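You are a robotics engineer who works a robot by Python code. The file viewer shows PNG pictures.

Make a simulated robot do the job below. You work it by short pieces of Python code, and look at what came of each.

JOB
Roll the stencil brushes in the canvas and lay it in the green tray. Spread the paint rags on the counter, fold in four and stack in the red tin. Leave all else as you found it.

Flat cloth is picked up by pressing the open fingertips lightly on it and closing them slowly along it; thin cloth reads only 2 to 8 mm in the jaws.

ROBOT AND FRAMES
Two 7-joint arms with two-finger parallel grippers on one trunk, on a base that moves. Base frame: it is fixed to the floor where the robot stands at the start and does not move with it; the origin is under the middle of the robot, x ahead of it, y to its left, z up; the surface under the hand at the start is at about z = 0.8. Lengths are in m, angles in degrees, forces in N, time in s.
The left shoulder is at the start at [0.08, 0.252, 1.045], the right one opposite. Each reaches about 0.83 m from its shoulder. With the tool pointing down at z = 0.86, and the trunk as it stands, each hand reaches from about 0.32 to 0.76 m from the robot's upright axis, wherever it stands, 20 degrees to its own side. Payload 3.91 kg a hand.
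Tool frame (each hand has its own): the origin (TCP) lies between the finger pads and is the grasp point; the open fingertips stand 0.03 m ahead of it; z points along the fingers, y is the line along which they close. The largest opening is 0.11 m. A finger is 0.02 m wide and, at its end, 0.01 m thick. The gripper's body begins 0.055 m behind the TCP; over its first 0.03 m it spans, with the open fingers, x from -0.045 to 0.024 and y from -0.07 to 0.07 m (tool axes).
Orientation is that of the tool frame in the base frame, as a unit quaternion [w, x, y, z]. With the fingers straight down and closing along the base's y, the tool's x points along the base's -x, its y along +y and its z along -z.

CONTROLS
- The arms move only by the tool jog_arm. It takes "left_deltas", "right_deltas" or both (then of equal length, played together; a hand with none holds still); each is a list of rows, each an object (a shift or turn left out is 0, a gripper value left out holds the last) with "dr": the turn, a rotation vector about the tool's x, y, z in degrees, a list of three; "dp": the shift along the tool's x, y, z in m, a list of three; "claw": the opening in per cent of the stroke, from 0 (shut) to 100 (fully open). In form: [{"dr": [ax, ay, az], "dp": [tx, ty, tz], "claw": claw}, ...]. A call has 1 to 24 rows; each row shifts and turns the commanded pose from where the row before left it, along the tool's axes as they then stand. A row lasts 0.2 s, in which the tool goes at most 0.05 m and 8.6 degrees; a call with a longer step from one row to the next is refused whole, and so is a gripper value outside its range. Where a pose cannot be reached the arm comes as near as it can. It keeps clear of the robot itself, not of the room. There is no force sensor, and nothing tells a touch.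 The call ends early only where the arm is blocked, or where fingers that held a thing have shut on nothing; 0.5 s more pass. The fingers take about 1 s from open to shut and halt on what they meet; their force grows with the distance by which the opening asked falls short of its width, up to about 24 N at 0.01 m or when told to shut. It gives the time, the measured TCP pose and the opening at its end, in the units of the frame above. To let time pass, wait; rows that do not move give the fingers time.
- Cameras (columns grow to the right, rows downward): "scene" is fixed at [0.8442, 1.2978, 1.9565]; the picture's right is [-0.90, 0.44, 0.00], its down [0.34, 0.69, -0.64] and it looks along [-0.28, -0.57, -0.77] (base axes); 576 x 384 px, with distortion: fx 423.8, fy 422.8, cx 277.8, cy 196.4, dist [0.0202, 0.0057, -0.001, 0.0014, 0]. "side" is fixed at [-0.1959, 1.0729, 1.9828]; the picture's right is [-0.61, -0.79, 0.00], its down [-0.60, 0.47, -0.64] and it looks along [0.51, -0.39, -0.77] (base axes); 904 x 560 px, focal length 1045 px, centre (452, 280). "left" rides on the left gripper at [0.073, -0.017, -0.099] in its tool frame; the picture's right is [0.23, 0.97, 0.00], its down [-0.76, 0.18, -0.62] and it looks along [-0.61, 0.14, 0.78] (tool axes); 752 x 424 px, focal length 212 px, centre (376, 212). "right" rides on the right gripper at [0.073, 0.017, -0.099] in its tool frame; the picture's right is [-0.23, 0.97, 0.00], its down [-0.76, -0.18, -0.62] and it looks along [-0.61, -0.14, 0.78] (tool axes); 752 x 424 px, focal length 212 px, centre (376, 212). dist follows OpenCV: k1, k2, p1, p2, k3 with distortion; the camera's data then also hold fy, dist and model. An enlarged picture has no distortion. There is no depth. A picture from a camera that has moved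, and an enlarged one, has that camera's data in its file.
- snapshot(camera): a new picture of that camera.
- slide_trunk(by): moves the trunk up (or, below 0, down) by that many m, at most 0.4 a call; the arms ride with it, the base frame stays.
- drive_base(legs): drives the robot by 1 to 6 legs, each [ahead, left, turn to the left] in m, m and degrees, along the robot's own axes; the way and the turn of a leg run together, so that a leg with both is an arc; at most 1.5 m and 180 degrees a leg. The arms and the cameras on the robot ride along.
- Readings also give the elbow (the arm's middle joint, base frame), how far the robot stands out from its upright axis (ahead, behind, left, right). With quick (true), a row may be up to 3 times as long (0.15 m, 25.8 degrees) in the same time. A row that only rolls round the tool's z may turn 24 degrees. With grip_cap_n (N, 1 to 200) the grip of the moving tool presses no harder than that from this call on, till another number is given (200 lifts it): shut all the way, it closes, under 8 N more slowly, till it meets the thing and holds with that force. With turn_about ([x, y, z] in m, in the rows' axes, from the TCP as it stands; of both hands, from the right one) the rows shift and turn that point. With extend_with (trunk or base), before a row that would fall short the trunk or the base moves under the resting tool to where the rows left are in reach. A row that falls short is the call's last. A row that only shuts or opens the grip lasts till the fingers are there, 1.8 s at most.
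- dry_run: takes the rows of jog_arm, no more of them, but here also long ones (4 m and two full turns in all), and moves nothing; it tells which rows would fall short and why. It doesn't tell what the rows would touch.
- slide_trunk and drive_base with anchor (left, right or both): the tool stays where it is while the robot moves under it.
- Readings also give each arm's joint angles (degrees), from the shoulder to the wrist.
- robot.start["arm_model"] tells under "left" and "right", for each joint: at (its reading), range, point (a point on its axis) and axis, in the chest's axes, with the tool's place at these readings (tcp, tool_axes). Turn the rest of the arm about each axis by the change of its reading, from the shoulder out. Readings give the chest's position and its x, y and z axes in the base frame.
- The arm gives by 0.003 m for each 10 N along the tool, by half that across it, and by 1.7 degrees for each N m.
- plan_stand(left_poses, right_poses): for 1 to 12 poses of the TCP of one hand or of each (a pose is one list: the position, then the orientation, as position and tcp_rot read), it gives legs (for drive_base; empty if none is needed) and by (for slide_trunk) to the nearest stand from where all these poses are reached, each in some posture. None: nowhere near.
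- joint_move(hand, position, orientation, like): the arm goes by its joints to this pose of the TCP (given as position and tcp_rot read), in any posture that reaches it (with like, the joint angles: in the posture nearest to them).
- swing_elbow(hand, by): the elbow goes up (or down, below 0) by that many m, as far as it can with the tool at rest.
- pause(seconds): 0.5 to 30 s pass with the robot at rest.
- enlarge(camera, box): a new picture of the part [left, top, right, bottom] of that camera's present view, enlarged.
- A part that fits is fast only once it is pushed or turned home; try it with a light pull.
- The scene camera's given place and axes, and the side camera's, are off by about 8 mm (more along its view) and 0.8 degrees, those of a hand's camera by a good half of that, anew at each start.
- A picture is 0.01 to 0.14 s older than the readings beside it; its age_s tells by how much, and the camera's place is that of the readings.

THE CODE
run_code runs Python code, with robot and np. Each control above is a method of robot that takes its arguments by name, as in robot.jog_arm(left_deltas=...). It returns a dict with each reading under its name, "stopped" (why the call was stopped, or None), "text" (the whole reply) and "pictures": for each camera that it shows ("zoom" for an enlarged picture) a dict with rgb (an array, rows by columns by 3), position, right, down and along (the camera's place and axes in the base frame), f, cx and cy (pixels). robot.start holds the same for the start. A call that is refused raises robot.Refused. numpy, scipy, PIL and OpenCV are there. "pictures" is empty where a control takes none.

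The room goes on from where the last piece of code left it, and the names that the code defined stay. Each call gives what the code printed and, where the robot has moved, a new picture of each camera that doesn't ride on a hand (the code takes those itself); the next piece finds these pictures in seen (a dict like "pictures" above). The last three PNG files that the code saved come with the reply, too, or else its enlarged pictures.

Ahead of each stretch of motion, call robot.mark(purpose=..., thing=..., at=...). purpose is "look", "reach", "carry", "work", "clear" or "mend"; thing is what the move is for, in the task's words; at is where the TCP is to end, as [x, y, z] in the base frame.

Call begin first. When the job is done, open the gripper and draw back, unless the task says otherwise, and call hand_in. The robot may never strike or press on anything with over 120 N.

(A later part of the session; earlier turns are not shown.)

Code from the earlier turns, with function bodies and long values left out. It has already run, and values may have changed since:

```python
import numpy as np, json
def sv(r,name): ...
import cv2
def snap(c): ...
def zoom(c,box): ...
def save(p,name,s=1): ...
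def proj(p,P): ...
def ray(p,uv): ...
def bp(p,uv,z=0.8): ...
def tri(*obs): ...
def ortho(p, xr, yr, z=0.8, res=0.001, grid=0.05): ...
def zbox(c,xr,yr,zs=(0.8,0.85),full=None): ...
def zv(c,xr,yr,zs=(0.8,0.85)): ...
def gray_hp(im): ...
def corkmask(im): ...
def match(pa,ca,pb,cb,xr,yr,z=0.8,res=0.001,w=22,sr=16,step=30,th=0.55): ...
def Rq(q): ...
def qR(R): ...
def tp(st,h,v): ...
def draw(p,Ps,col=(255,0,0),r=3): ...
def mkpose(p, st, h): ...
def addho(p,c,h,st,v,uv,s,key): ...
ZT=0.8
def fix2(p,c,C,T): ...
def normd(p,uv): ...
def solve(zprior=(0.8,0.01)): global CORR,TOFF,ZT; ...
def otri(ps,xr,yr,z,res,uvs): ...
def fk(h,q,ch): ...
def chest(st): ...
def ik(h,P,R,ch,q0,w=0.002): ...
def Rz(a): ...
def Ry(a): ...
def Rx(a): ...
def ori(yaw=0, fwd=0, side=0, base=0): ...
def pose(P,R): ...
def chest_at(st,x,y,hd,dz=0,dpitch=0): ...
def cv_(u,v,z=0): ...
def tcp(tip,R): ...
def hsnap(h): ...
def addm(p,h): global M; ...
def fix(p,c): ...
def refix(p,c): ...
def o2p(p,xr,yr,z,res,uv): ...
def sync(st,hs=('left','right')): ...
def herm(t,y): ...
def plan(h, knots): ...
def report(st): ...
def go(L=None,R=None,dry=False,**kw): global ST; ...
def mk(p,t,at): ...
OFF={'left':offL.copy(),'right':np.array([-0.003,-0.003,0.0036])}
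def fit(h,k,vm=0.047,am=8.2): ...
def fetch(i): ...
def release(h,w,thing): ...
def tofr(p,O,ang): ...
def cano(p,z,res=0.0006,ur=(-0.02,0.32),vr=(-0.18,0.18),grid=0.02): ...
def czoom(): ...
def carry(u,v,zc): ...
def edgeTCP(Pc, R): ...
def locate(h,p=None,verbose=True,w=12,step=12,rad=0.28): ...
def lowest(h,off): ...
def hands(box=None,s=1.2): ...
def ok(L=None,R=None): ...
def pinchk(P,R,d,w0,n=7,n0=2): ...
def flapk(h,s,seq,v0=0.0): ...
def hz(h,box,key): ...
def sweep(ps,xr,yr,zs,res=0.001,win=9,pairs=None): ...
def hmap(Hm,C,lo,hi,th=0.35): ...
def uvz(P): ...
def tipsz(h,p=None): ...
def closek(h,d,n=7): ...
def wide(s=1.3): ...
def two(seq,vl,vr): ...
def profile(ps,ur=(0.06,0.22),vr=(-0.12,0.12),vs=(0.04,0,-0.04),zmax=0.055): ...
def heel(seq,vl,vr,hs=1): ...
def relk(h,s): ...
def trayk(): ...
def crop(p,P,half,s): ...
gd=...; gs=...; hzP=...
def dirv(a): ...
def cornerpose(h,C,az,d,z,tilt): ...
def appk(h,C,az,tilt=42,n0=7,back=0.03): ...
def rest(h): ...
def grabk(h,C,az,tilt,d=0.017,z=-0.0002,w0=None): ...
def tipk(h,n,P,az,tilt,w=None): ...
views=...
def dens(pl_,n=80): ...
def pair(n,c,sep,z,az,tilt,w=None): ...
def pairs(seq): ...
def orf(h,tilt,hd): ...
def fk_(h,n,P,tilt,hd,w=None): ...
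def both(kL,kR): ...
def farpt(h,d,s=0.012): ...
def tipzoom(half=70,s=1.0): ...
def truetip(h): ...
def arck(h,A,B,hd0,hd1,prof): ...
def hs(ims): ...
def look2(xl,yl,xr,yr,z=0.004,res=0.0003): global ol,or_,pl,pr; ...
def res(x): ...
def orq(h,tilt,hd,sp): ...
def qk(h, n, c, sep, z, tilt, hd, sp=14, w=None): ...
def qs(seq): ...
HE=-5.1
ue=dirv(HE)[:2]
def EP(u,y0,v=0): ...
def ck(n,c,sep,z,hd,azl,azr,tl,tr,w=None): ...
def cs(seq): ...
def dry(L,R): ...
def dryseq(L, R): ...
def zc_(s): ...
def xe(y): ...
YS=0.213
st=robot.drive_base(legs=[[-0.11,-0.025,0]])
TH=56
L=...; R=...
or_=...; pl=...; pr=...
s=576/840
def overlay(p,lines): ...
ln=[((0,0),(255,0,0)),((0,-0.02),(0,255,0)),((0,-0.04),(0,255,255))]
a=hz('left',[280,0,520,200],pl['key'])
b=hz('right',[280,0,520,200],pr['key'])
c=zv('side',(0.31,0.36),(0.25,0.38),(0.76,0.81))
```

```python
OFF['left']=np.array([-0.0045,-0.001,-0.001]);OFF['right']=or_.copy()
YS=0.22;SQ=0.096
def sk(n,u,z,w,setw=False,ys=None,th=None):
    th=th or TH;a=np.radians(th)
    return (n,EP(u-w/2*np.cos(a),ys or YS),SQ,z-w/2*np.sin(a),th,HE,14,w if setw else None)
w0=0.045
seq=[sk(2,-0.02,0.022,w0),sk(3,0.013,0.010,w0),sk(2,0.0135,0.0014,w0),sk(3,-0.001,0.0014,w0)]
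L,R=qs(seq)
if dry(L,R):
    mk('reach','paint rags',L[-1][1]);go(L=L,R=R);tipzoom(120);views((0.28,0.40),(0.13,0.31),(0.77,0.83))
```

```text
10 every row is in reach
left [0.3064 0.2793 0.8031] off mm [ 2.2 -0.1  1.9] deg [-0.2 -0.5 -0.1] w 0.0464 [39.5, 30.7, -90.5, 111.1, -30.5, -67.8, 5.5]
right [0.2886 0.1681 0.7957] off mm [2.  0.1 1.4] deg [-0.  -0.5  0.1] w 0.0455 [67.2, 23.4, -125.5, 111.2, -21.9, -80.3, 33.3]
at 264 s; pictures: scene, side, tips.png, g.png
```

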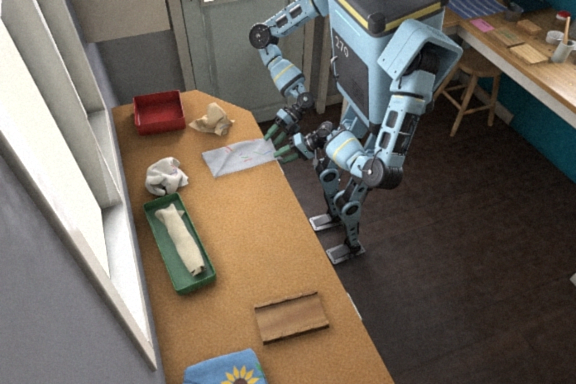

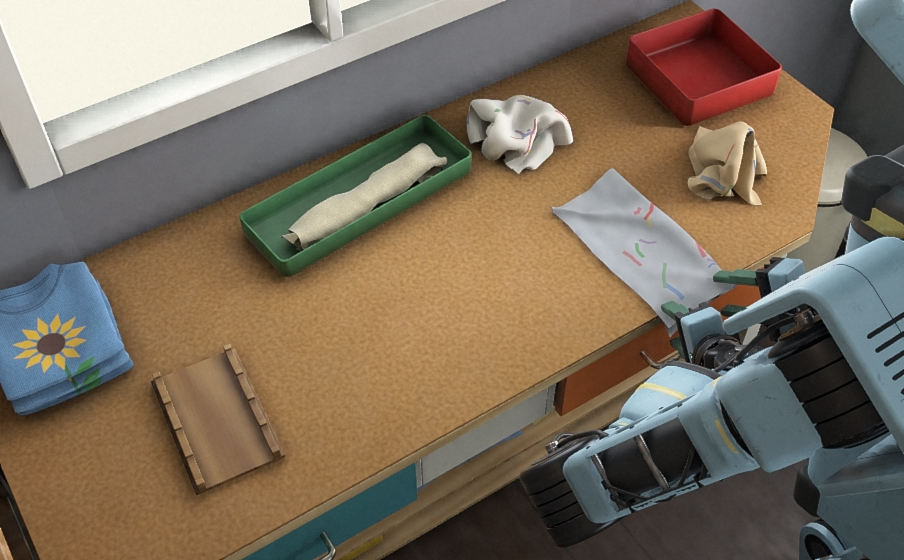

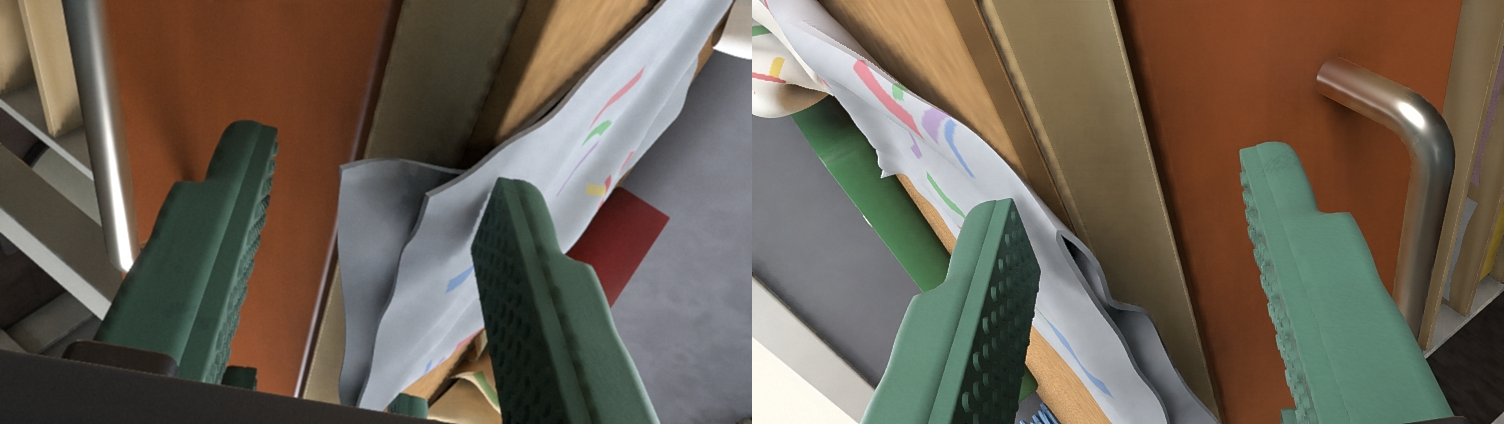

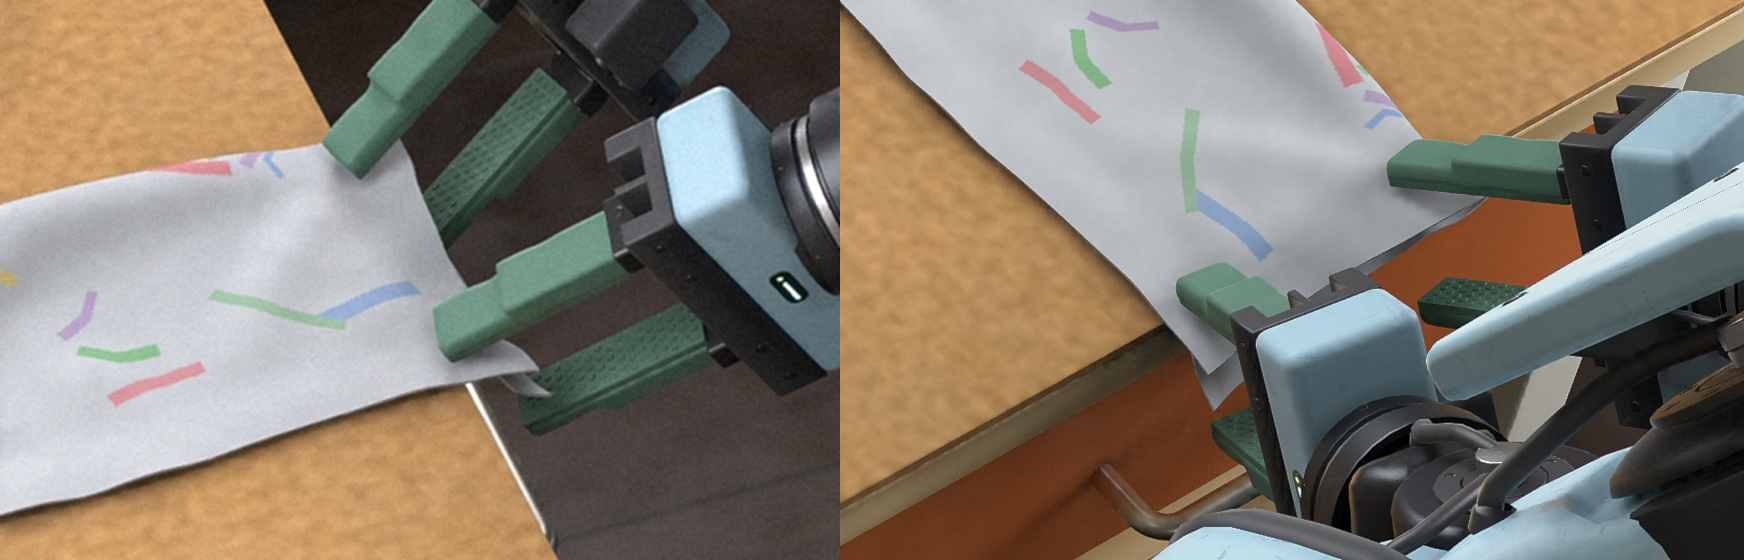

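```python
def lk(n,u,z,w,ys=None,th=None):
    th=th or TH;a=np.radians(th)
    return (n,EP(u+w/2*np.cos(a),ys or YS),SQ,z+w/2*np.sin(a),th,HE,14,w)
seq=[lk(1,-0.026,-0.034,0.051),lk(2,-0.0105,-0.029,0.052),lk(2,-0.008,-0.008,0.032),lk(2,-0.005,0.006,0.012),lk(2,-0.0045,0.009,0.0),lk(2,-0.0045,0.009,0.0)]
L,R=qs(seq)
if dry(L,R):
    mk('reach','paint rags',L[-1][1]);go(L=L,R=R);tipzoom(120);views((0.28,0.40),(0.13,0.31),(0.77,0.83))
```

```text
11 every row is in reach
left [0.314  0.2796 0.8275] off mm [0.7 1.  0. ] deg [-0.1 -0.1 -0.2] w 0.0035 [41.9, 31.6, -89.9, 115.0, -26.7, -69.9, 3.0]
right [0.2965 0.1669 0.821 ] off mm [ 0.9 -0.3  0.4] deg [-0.1  0.1  0.1] w 0.0029 [70.3, 24.7, -124.3, 115.3, -18.4, -80.9, 30.9]
at 266 s; pictures: scene, side, tips.png, g.png
```

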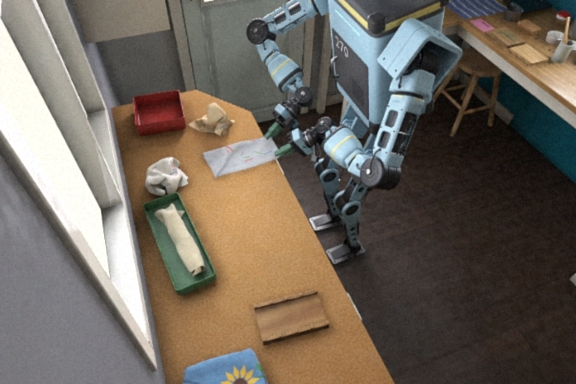

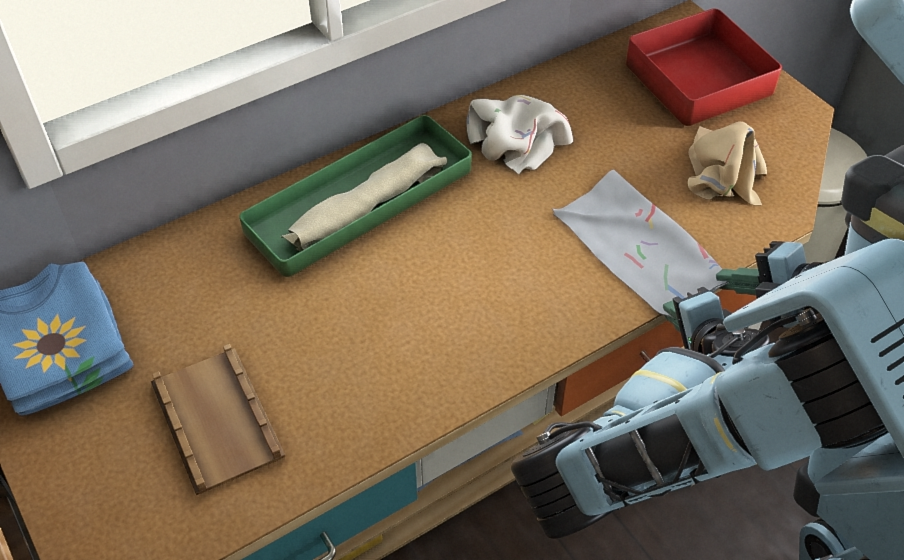

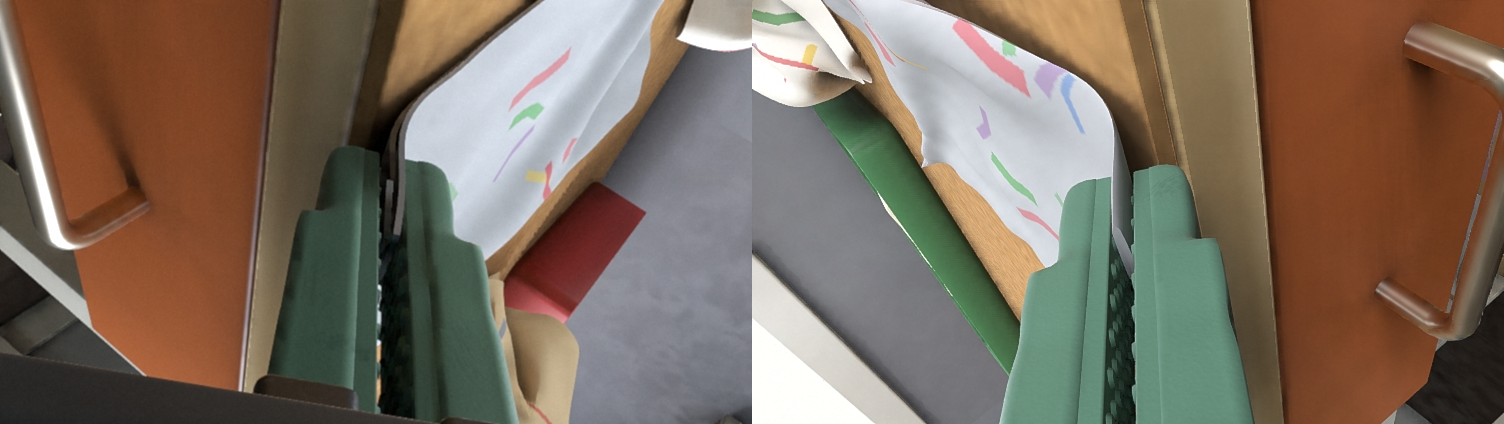

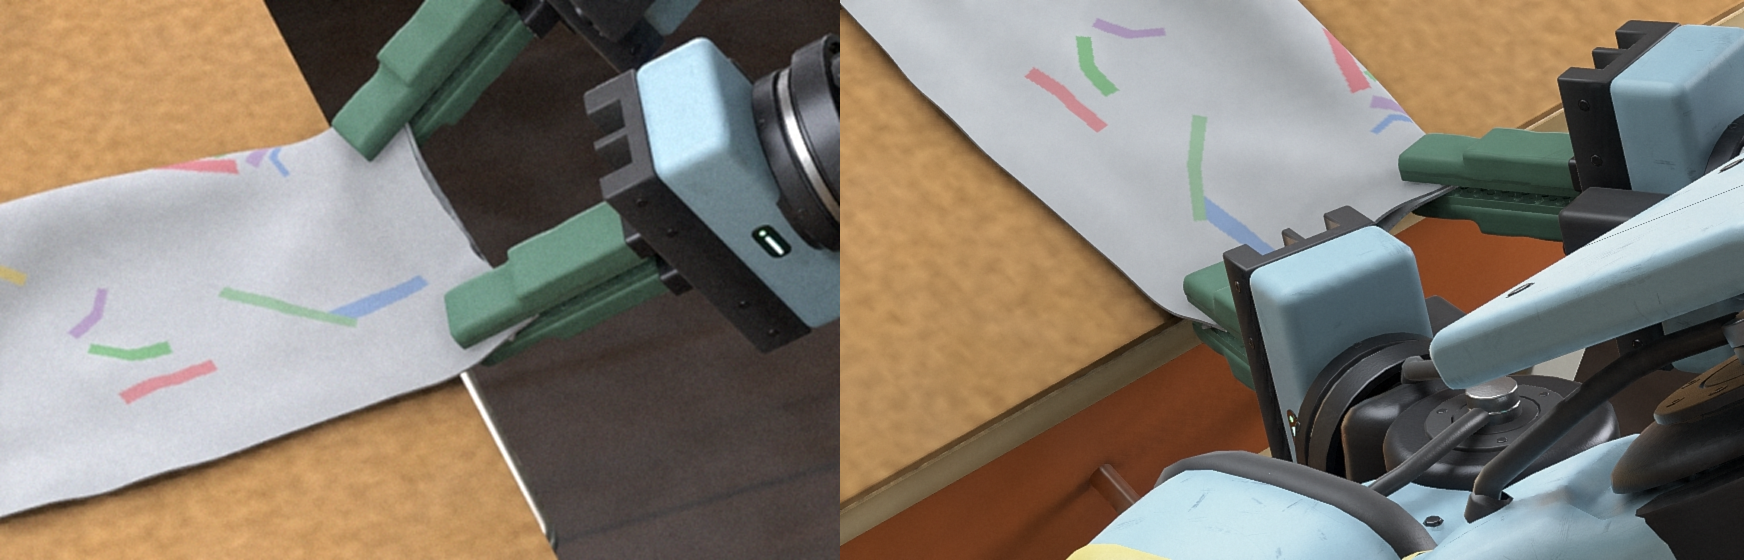

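```python
def ek(n,u,z,th,w=None,ys=None,sep=None): return (n,EP(u,ys or YS),sep or SQ,z,th,HE,14,w)
L,R=qs([ek(2,0.002,0.04,52),ek(4,0.02,0.16,36),ek(3,0.005,0.24,26),ek(3,-0.02,0.268,22)])
if dry(L,R):
    mk('work','paint rags',L[-1][1]);go(L=L,R=R);hands();views((0.26,0.42),(0.12,0.32),(0.8,1.08))
```

```text
12 every row is in reach
left [0.312  0.2797 1.0965] off mm [ 1.   0.9 -0.7] deg [0.1 0.1 0.1] w 0.0035 [81.5, 27.7, -65.5, 133.4, 62.6, -101.3, 1.5]
right [0.2946 0.1675 1.0894] off mm [ 1.3  0.1 -0.9] deg [-0.2 -0.   0.2] w 0.0029 [108.5, 33.9, -93.4, 135.5, 70.1, -77.0, 12.0]
at 270 s; pictures: scene, side, hands.png, g.png
```

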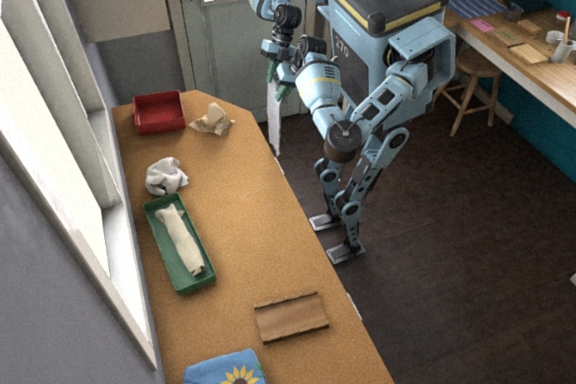

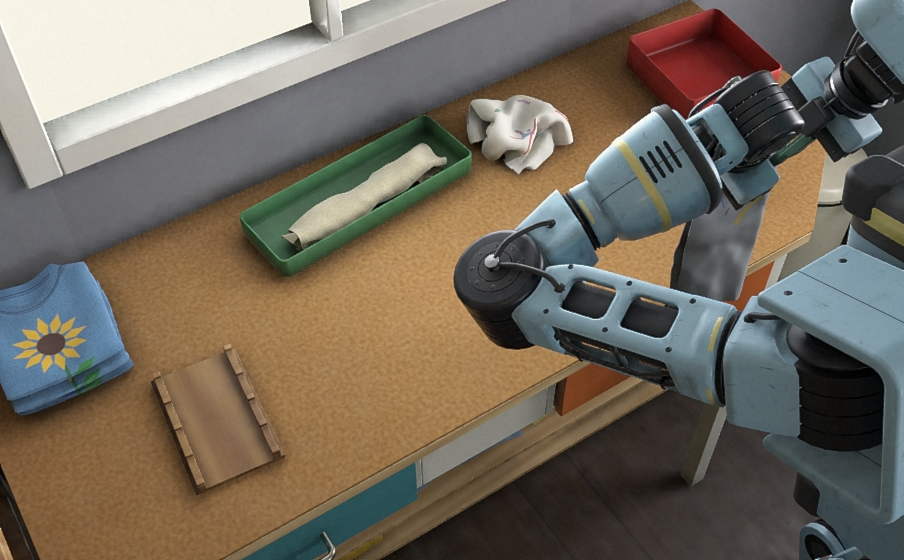

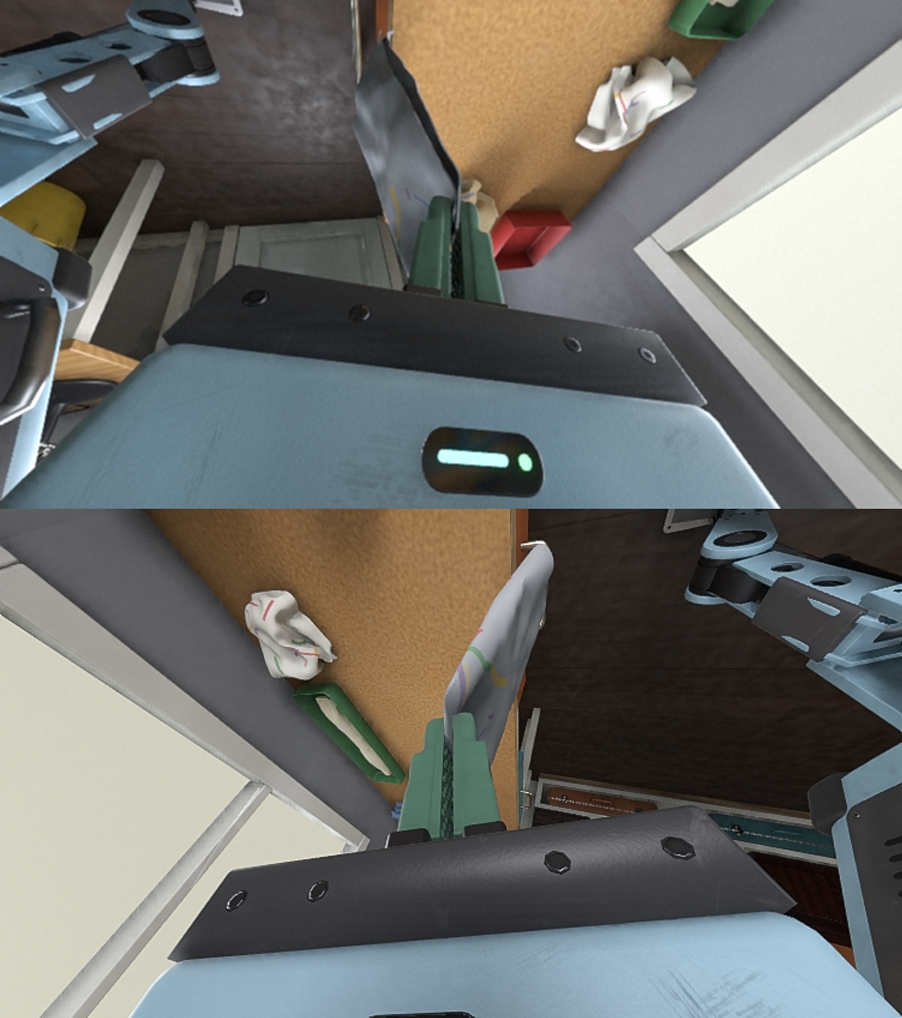

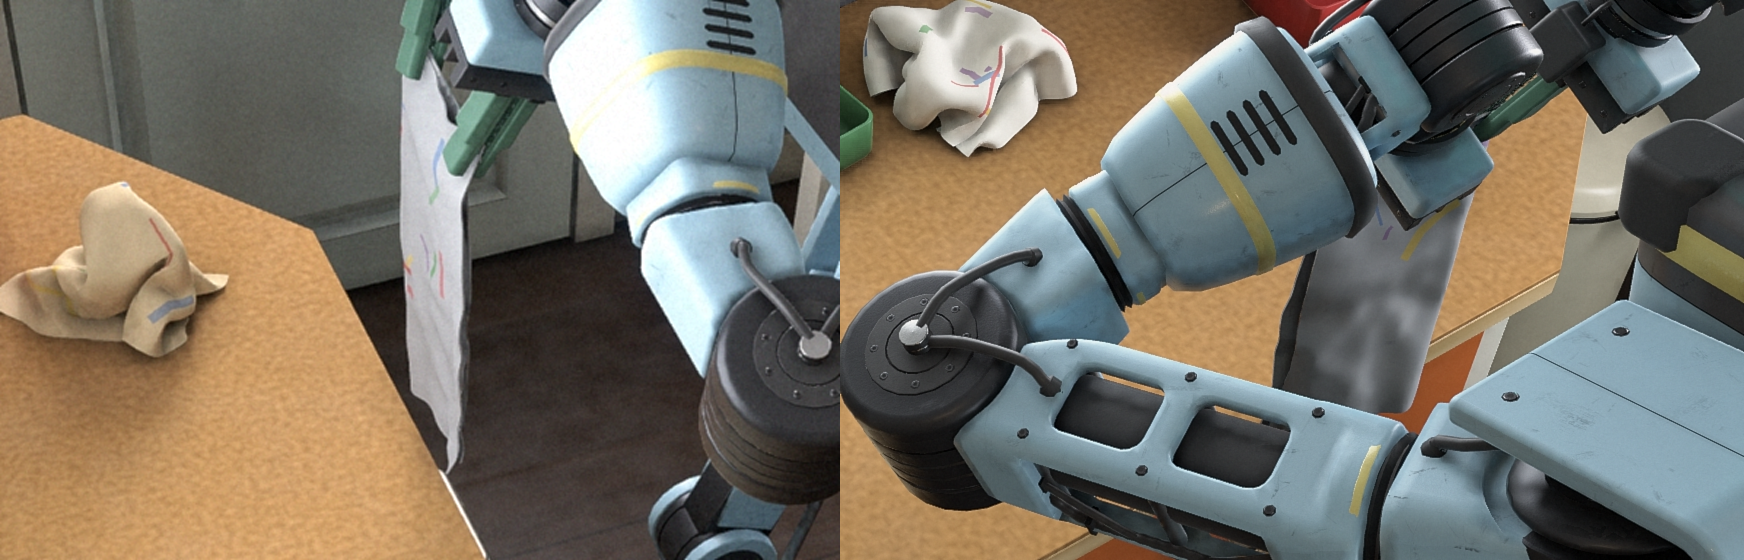

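```python
pl,_=locate('left');pr,_=locate('right')
s=576/840
for n,pp in(('F',((gs,(412*s,394*s)),(gd,(1411-840,409)),(pr,(543/1.2,(543-509)/1.2)))),('L',((gs,(447*s,473*s)),(pl,(386/1.2,36/1.2))))):
    P,e=tri(*pp);print(n,np.round(P,4),'u',round(P[0]-xe(P[1]),4),'z',round(P[2]-ZT,4),e)
print(truetip('left'),truetip('right'))
```

```text
left n 293 tip offset mm [-1.  -1.1 -2.7] rot [ 0.14  0.22 -0.46] sd [0.7 0.6 0.8] rms 0.22
right n 259 tip offset mm [0.4 0.4 4.2] rot [-0.43 -0.21 -0.28] sd [0.7 0.6 0.7] rms 0.15
F [0.3002 0.1644 0.7807] u -0.0272 z -0.0205 [0.0095, 0.0081, 0.0075]
L [0.3328 0.2762 0.8032] u -0.0046 z 0.002 [0.0021, 0.0021]
[0.31769251 0.27058713 1.06847605] [0.30944107 0.17403656 1.06826476]
at 272 s; pictures: none, as the robot has not moved
```

```python
a=zv('scene',(0.29,0.35),(0.14,0.30),(0.78,0.85));b=zv('side',(0.29,0.35),(0.14,0.30),(0.78,0.85))
c=hzP('left',pl,(0.32,0.23,0.81),70);d=hzP('right',pr,(0.315,0.2,0.81),70)
save(hs([cv2.resize(a['rgb'],(840,560),interpolation=cv2.INTER_CUBIC),b['rgb']]),'g');save(hs([c['rgb'],d['rgb']]),'tips')
```

```text
at 272 s; pictures: g.png, tips.png
```

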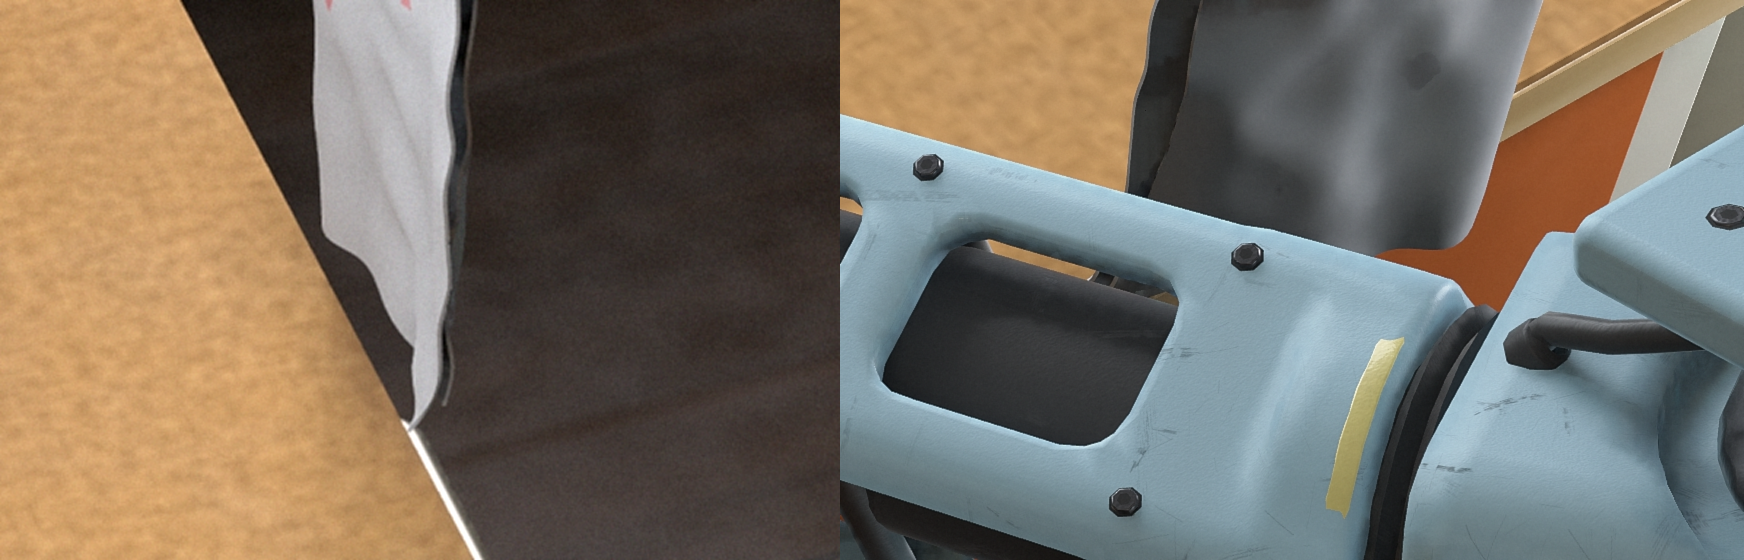

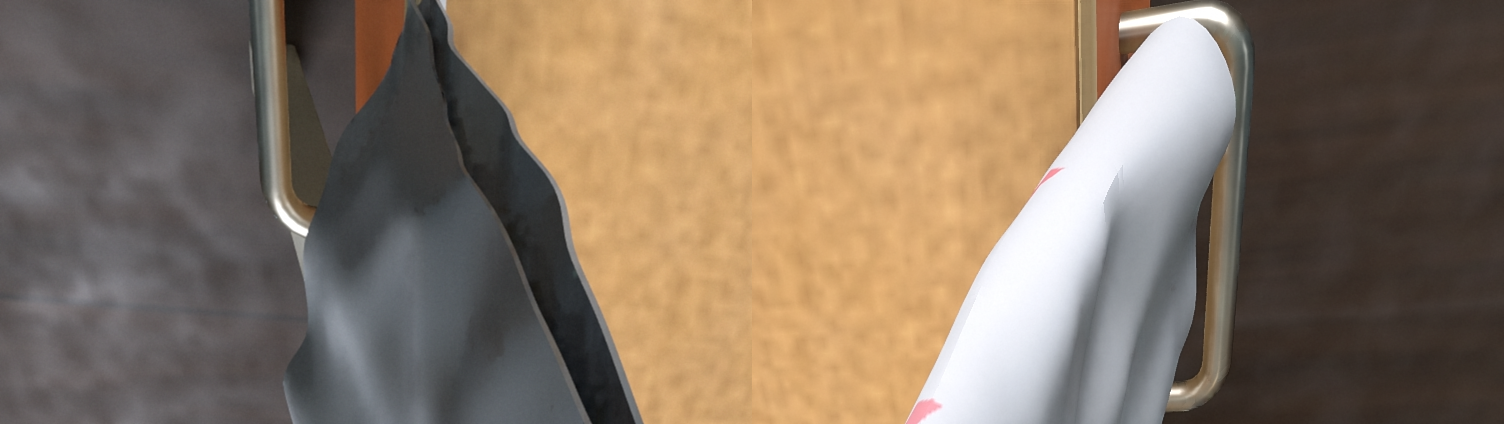

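```python
print(tri((a,(324*s,238*s)),(b,(1466-840,240))));print(tri((b,(1466-840,240)),(d,(1186-752,17))));print(tri((a,(324*s,238*s)),(d,(1150-752,32))))
print(tri((a,(412*s,429*s)),(c,(440,0))));print(tri((a,(444*s,405*s)),(c,(413,0))))
```

```text
(array([0.30664137, 0.14670507, 0.76369809]), [0.0016, 0.0016])
(array([0.29909025, 0.16631292, 0.79150397]), [0.0031, 0.0031])
(array([0.31392423, 0.16917522, 0.78341872]), [0.0021, 0.0021])
(array([0.33928128, 0.27734938, 0.8080414 ]), [0.0006, 0.0006])
(array([0.33078001, 0.28005413, 0.81706826]), [0.0012, 0.0012])
at 272 s; pictures: none, as the robot has not moved
```

```python
tipzoom(60)
a2=zv('scene',(0.28,0.35),(0.14,0.30),(0.77,1.12));im=a2['rgb'].copy()
for z in np.arange(0.78,1.08,0.02):
    for (x,y),col in(((0.309,0.152),(255,0,0)),((0.32,0.285),(0,255,0))):
        q=proj(a2,np.array([x,y,z]));cv2.circle(im,(int(q[0]),int(q[1])),1,col,-1)
save(im,'g',2.5)
```

```text
at 272 s; pictures: tips.png, g.png
```

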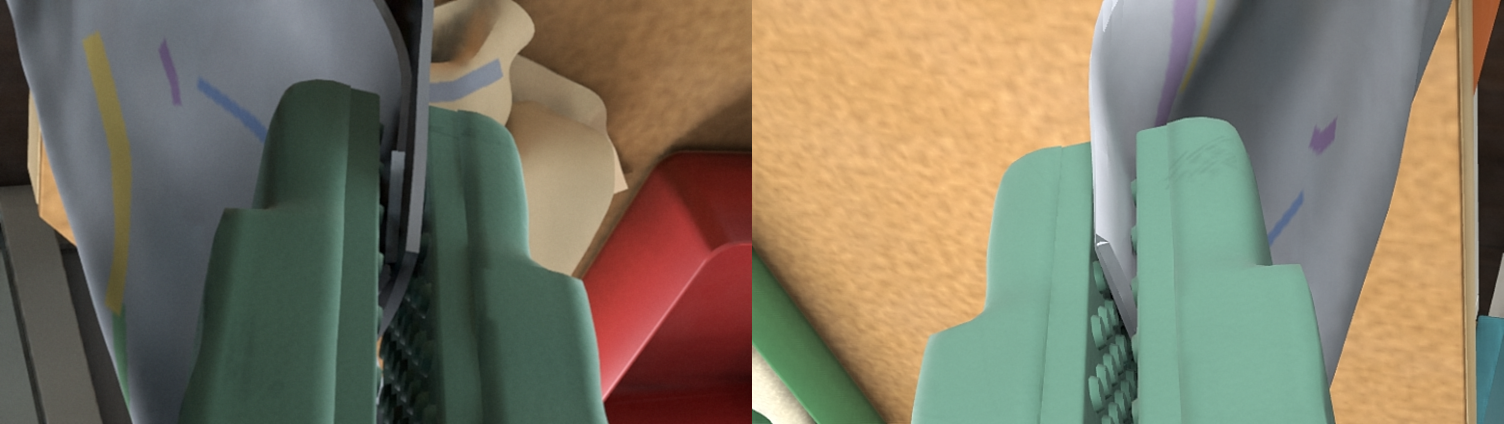

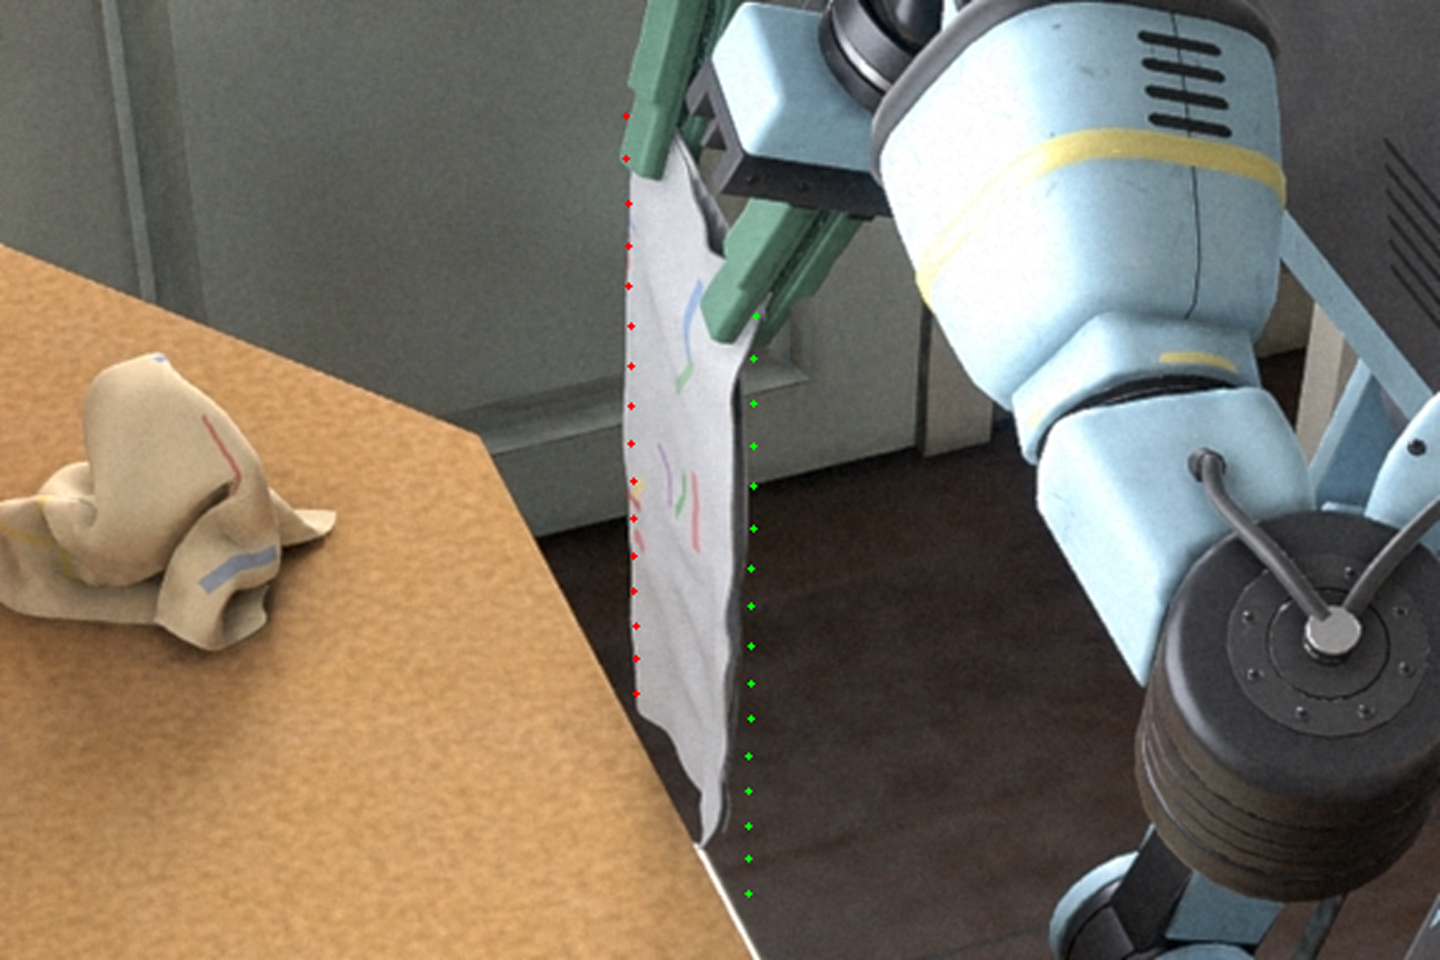

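```python
OFF['left']=np.array([-0.003,-0.001,-0.002]);OFF['right']=np.array([0.002,0.0003,0.0052])
L,R=qs([ek(2,-0.008,0.251,21),ek(2,0.02,0.227,18),ek(3,0.078,0.173,12),ek(3,0.14,0.114,10),ek(2,0.128,0.097,18),ek(3,0.078,0.06,36),ek(3,0.036,0.032,52)])
if dry(L,R):
    mk('work','paint rags',L[-1][1]);go(L=L,R=R);hands();views((0.28,0.48),(0.12,0.32),(0.78,0.84))
```

```text
18 every row is in reach
left [0.3543 0.2752 0.8534] off mm [1.  0.3 0.3] deg [0.  0.5 0.1] w 0.0035 [48.7, 31.4, -86.5, 115.4, -12.3, -69.7, -1.5]
right [0.3387 0.1639 0.8459] off mm [ 0.2  0.4 -0. ] deg [ 0.2  0.1 -0. ] w 0.0029 [70.1, 29.5, -112.7, 115.6, -9.8, -72.5, 21.0]
at 276 s; pictures: scene, side, hands.png, g.png
```

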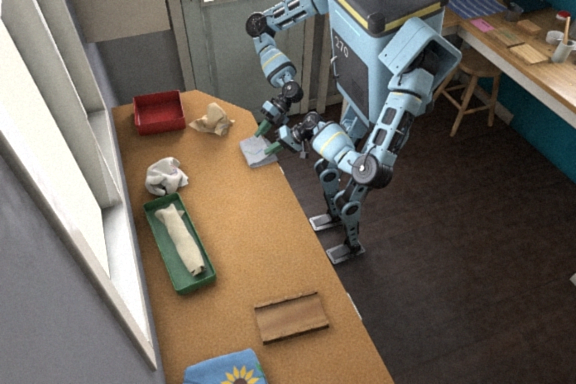

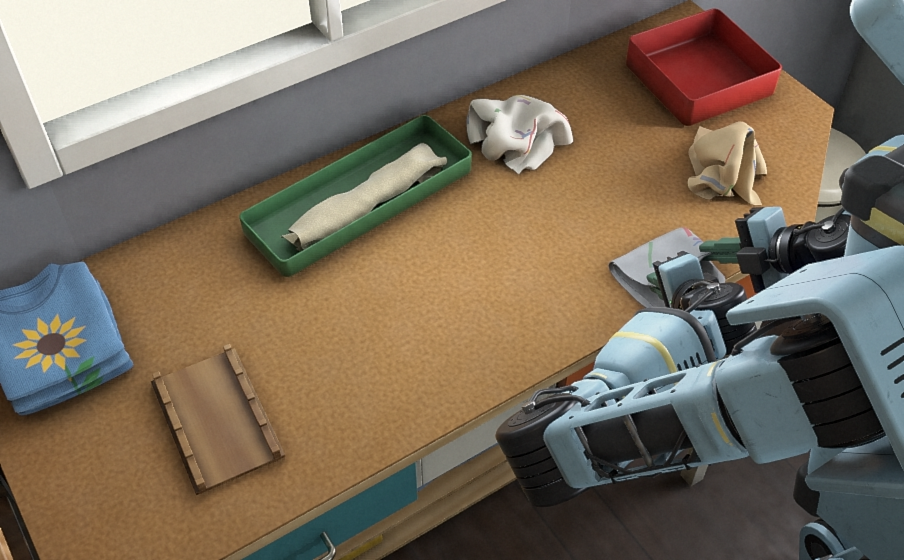

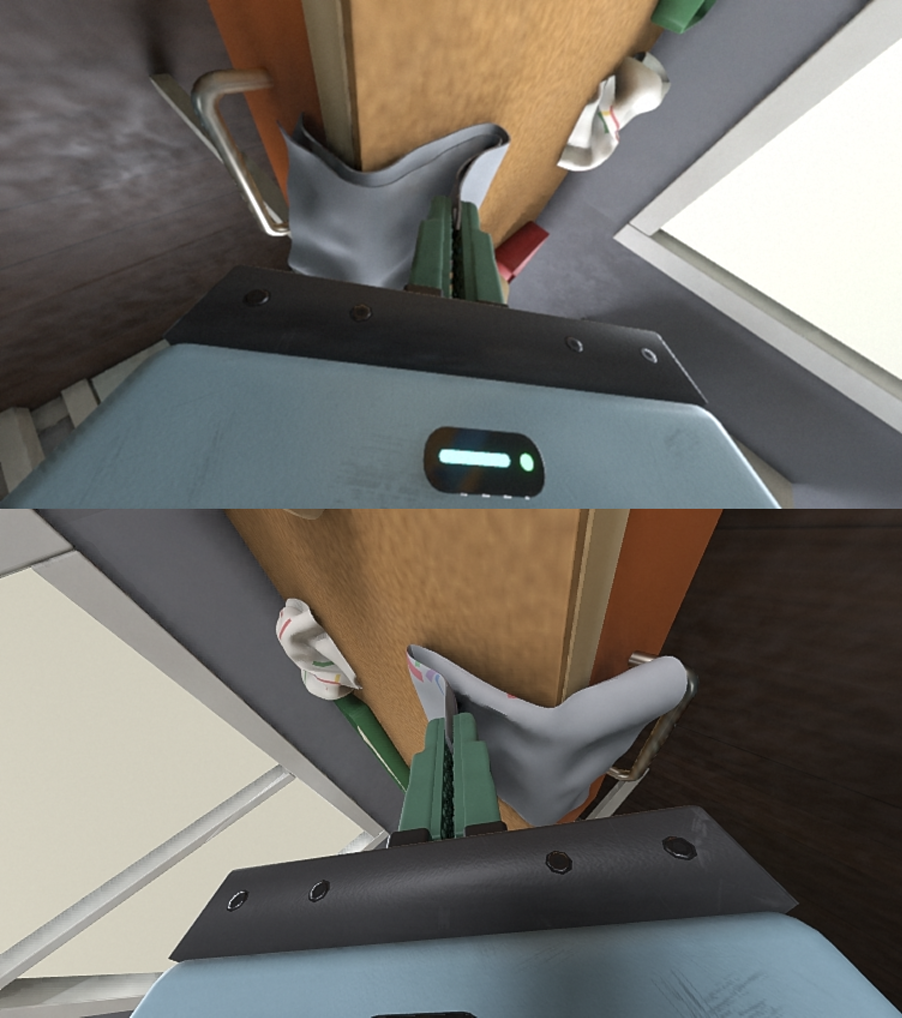

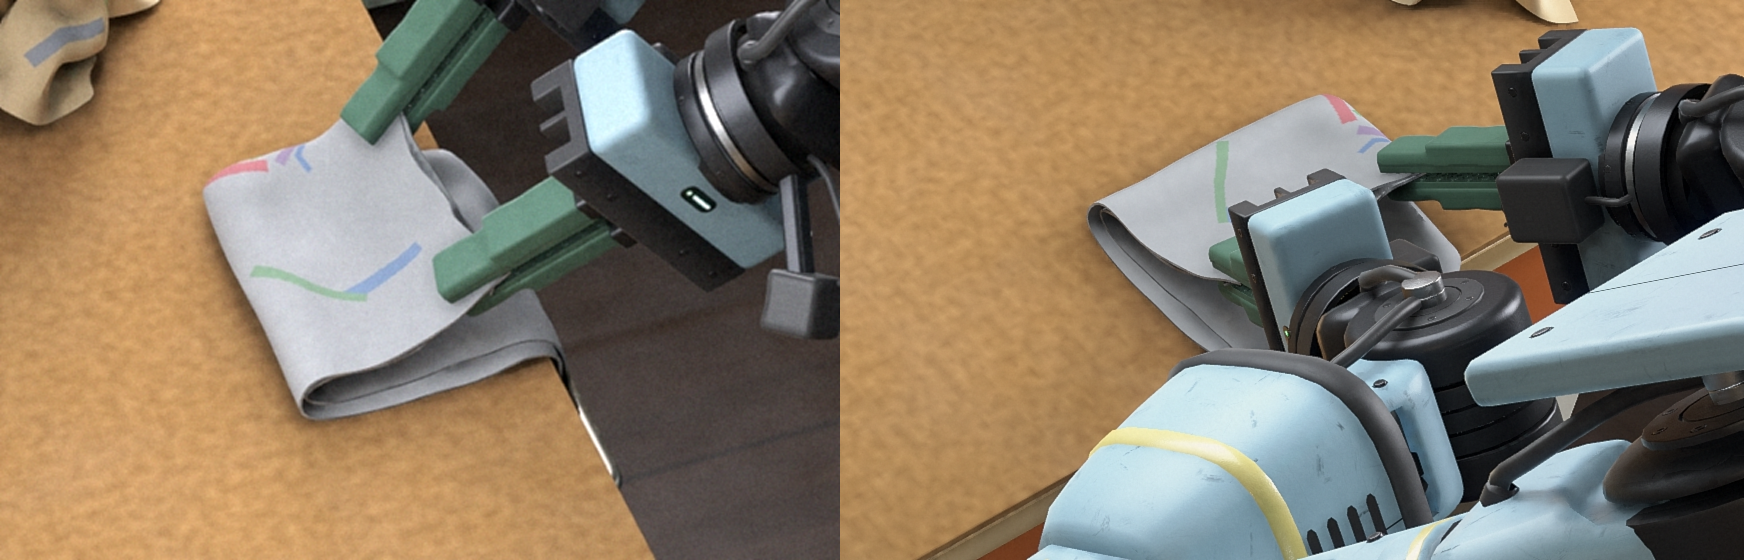

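```python
pl,ol=locate('left');pr,or_=locate('right')
def onu(p,uv,u):
    o=np.array(p['position']);d=np.array(ray(p,uv));d=d[-1] if d.ndim>1 else d
    t=(0.3128+u+0.089*o[1]-o[0])/(d[0]-0.089*d[1]);return o+t*d
for u in(-0.01,-0.02,-0.03):
    print(u,'F',np.round(onu(pr,(688/1.2,(672-509)/1.2),u),3),'B',np.round(onu(pl,(281/1.2,128/1.2),u),3),'T',np.round(onu(pl,(303/1.2,114/1.2),u),3))
for n,a,b in(('foldL',(301,402),(1089,212)),('foldF',(204,188),(1325,95))):
    P,e=tri((gs,(a[0]*s,a[1]*s)),(gd,(b[0]-840,b[1])));print(n,np.round(P,4),'u',round(P[0]-xe(P[1]),4),'z',round(P[2]-ZT,4),e)
print('edge crossing',bp(pr,(562/1.2,(708-509)/1.2),ZT),bp(pl,(358/1.2,170/1.2),ZT))
```

```text
left n 264 tip offset mm [-6.2 -0.9 -1.4] rot [ 0.53  0.21 -1.1 ] sd [0.4 0.4 0.3] rms 0.17
right n 421 tip offset mm [ 3.2 -0.1  6.3] rot [ 0.05 -0.27 -0.8 ] sd [0.3 0.3 0.2] rms 0.12
-0.01 F [0.326 0.259 0.603] B [0.328 0.288 0.749] T [0.33  0.308 0.778]
-0.02 F [0.312 0.215 0.672] B [0.32  0.306 0.778] T [0.321 0.322 0.801]
-0.03 F [0.298 0.171 0.74 ] B [0.312 0.324 0.807] T [0.313 0.335 0.824]
foldL [0.445  0.2792 0.8126] u 0.1073 z 0.0114 [0.0009, 0.0009]
foldF [0.4295 0.1409 0.8089] u 0.1042 z 0.0077 [0.0006, 0.0006]
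edge crossing [0.32273928 0.15819427 0.80118311] [0.33677026 0.2921072  0.80118311]
at 276 s; pictures: none, as the robot has not moved
```

```python
L,R=qs([ek(4,0.10,0.075,28),ek(3,0.16,0.10,8),ek(3,0.203,0.10,-4)])
if dry(L,R):
    mk('mend','paint rags',L[-1][1]);go(L=L,R=R);hands();views((0.28,0.56),(0.12,0.32),(0.78,0.90))
```

```text
10 every row is in reach
left [0.5456 0.2575 0.9317] off mm [ 1.1 -0.3 -0.5] deg [-0.   0.1 -0.2] w 0.0035 [81.2, 4.7, -67.8, 43.1, 75.5, -83.7, -55.7]
right [0.5307 0.1469 0.9246] off mm [ 1.   0.5 -0.4] deg [-0.  -0.1  0.1] w 0.0029 [90.0, 8.3, -94.4, 46.3, 99.9, -72.4, -54.5]
at 279 s; pictures: scene, side, hands.png, g.png
```

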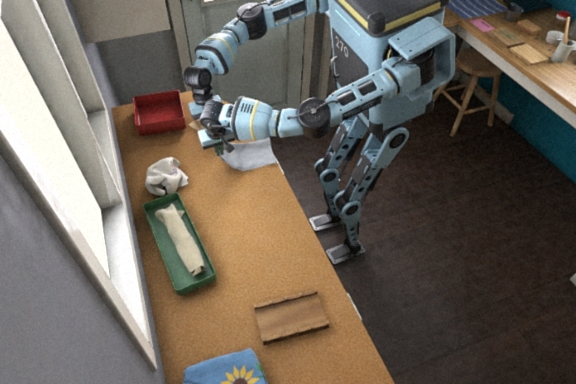

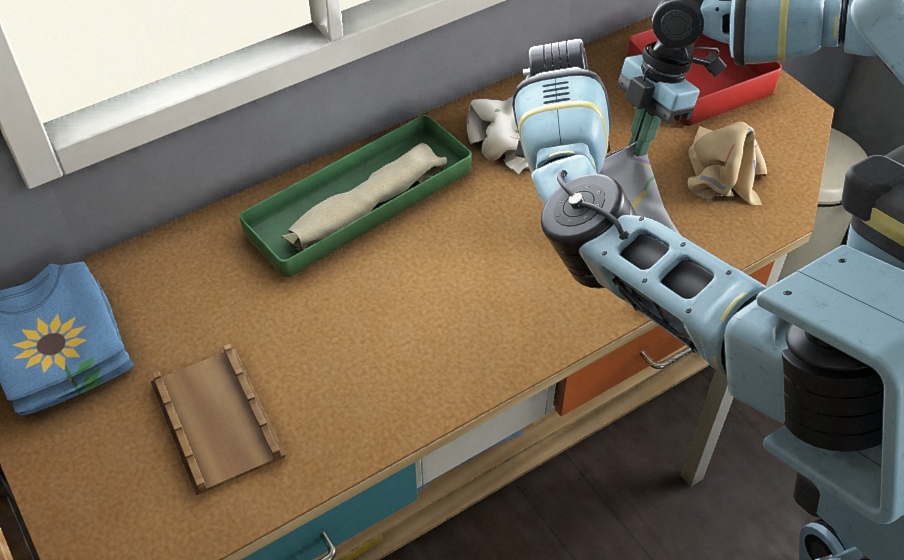

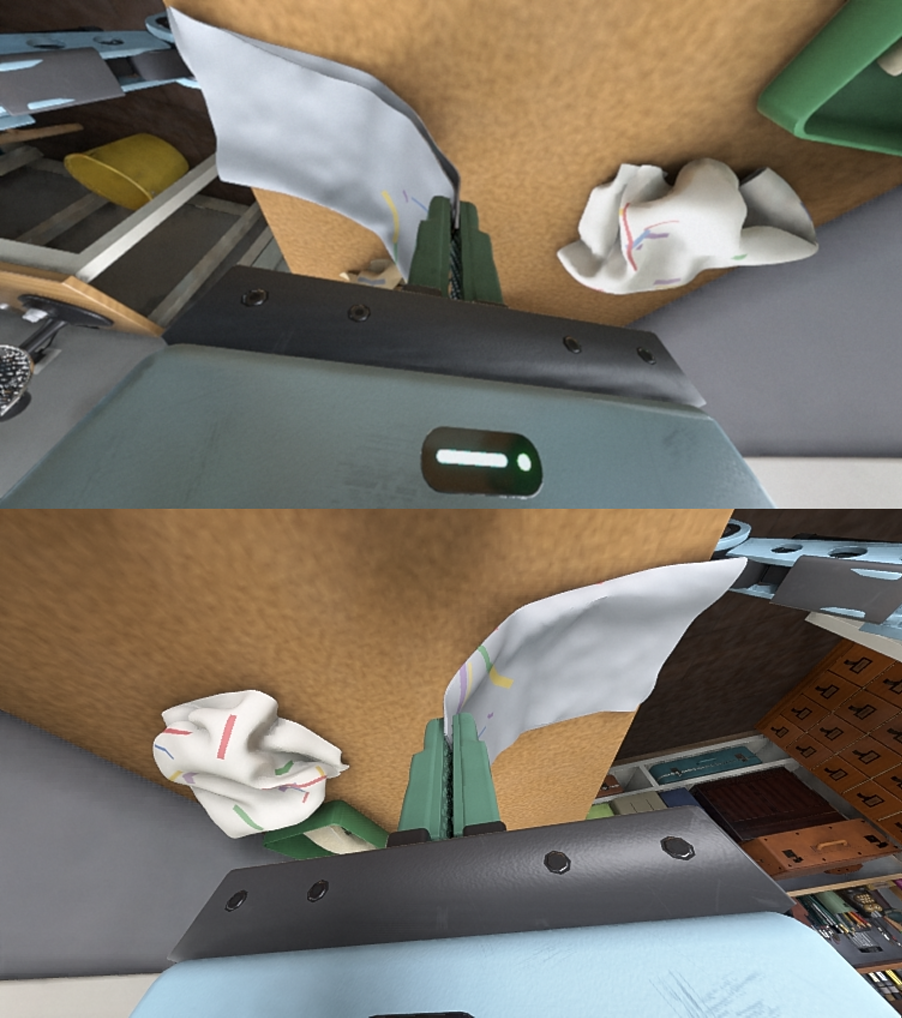

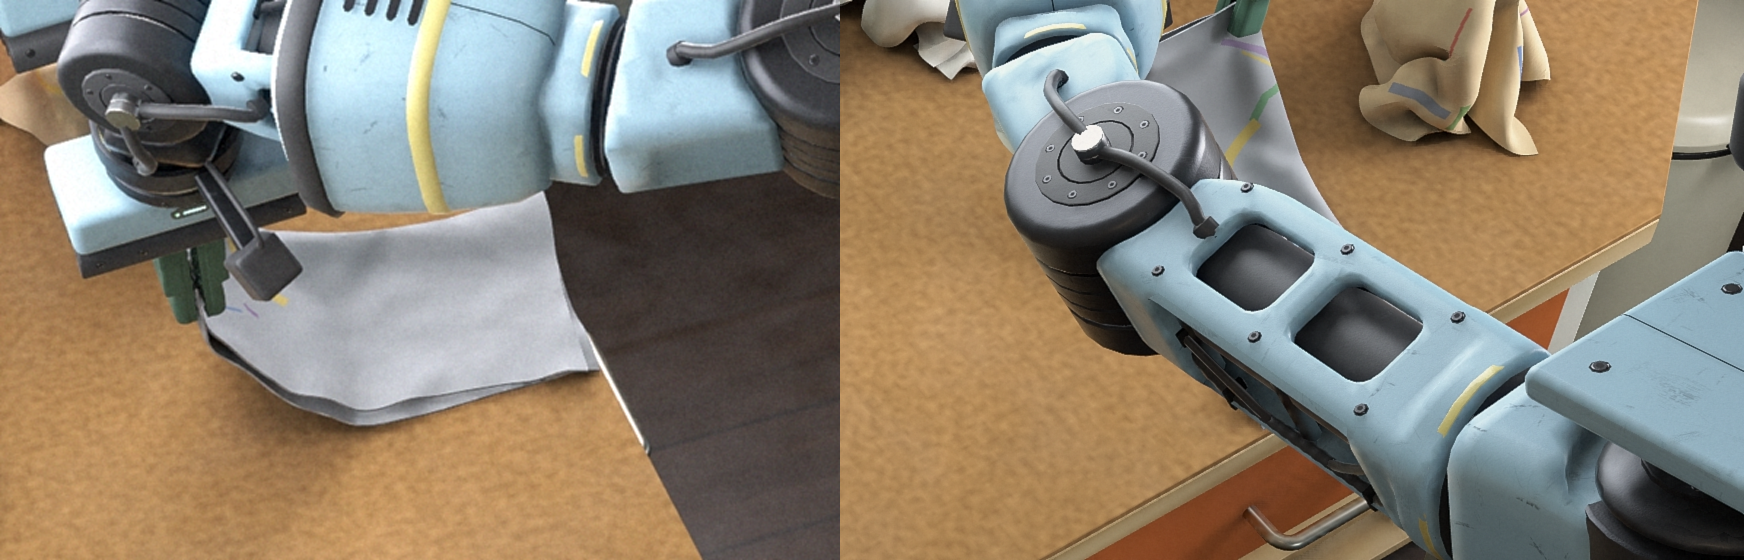

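```python
def ek2(n,ul,ur,z,th,w=None,dy=(0,0)):
    out=[]
    for h,u,d in(('left',ul,dy[0]),('right',ur,dy[1])): out.append(qk(h,n,EP(u,YS,d),SQ,z,th,HE,14,w))
    return out
def es(seq):
    k=[ek2(*a) for a in seq];return both([a[0] for a in k],[a[1] for a in k])
L,R=es([(2,0.207,0.218,0.10,-4),(3,0.165,0.172,0.108,2),(2,0.135,0.14,0.094,16),(3,0.088,0.092,0.06,36),(3,0.05,0.052,0.032,52)])
if dry(L,R):
    mk('work','paint rags',L[-1][1]);go(L=L,R=R);hands();views((0.28,0.48),(0.12,0.32),(0.78,0.84))
```

```text
13 every row is in reach
left [0.3683 0.2748 0.8526] off mm [ 1.1  1.2 -0.5] deg [-0.1  0.3  0.1] w 0.0035 [51.3, 31.2, -87.8, 113.4, -10.9, -68.1, -0.2]
right [0.3552 0.1626 0.8463] off mm [0.8 0.5 0.4] deg [ 0.1  0.1 -0.1] w 0.0029 [73.2, 28.4, -114.5, 113.4, -7.6, -70.5, 22.8]
at 282 s; pictures: scene, side, hands.png, g.png
```

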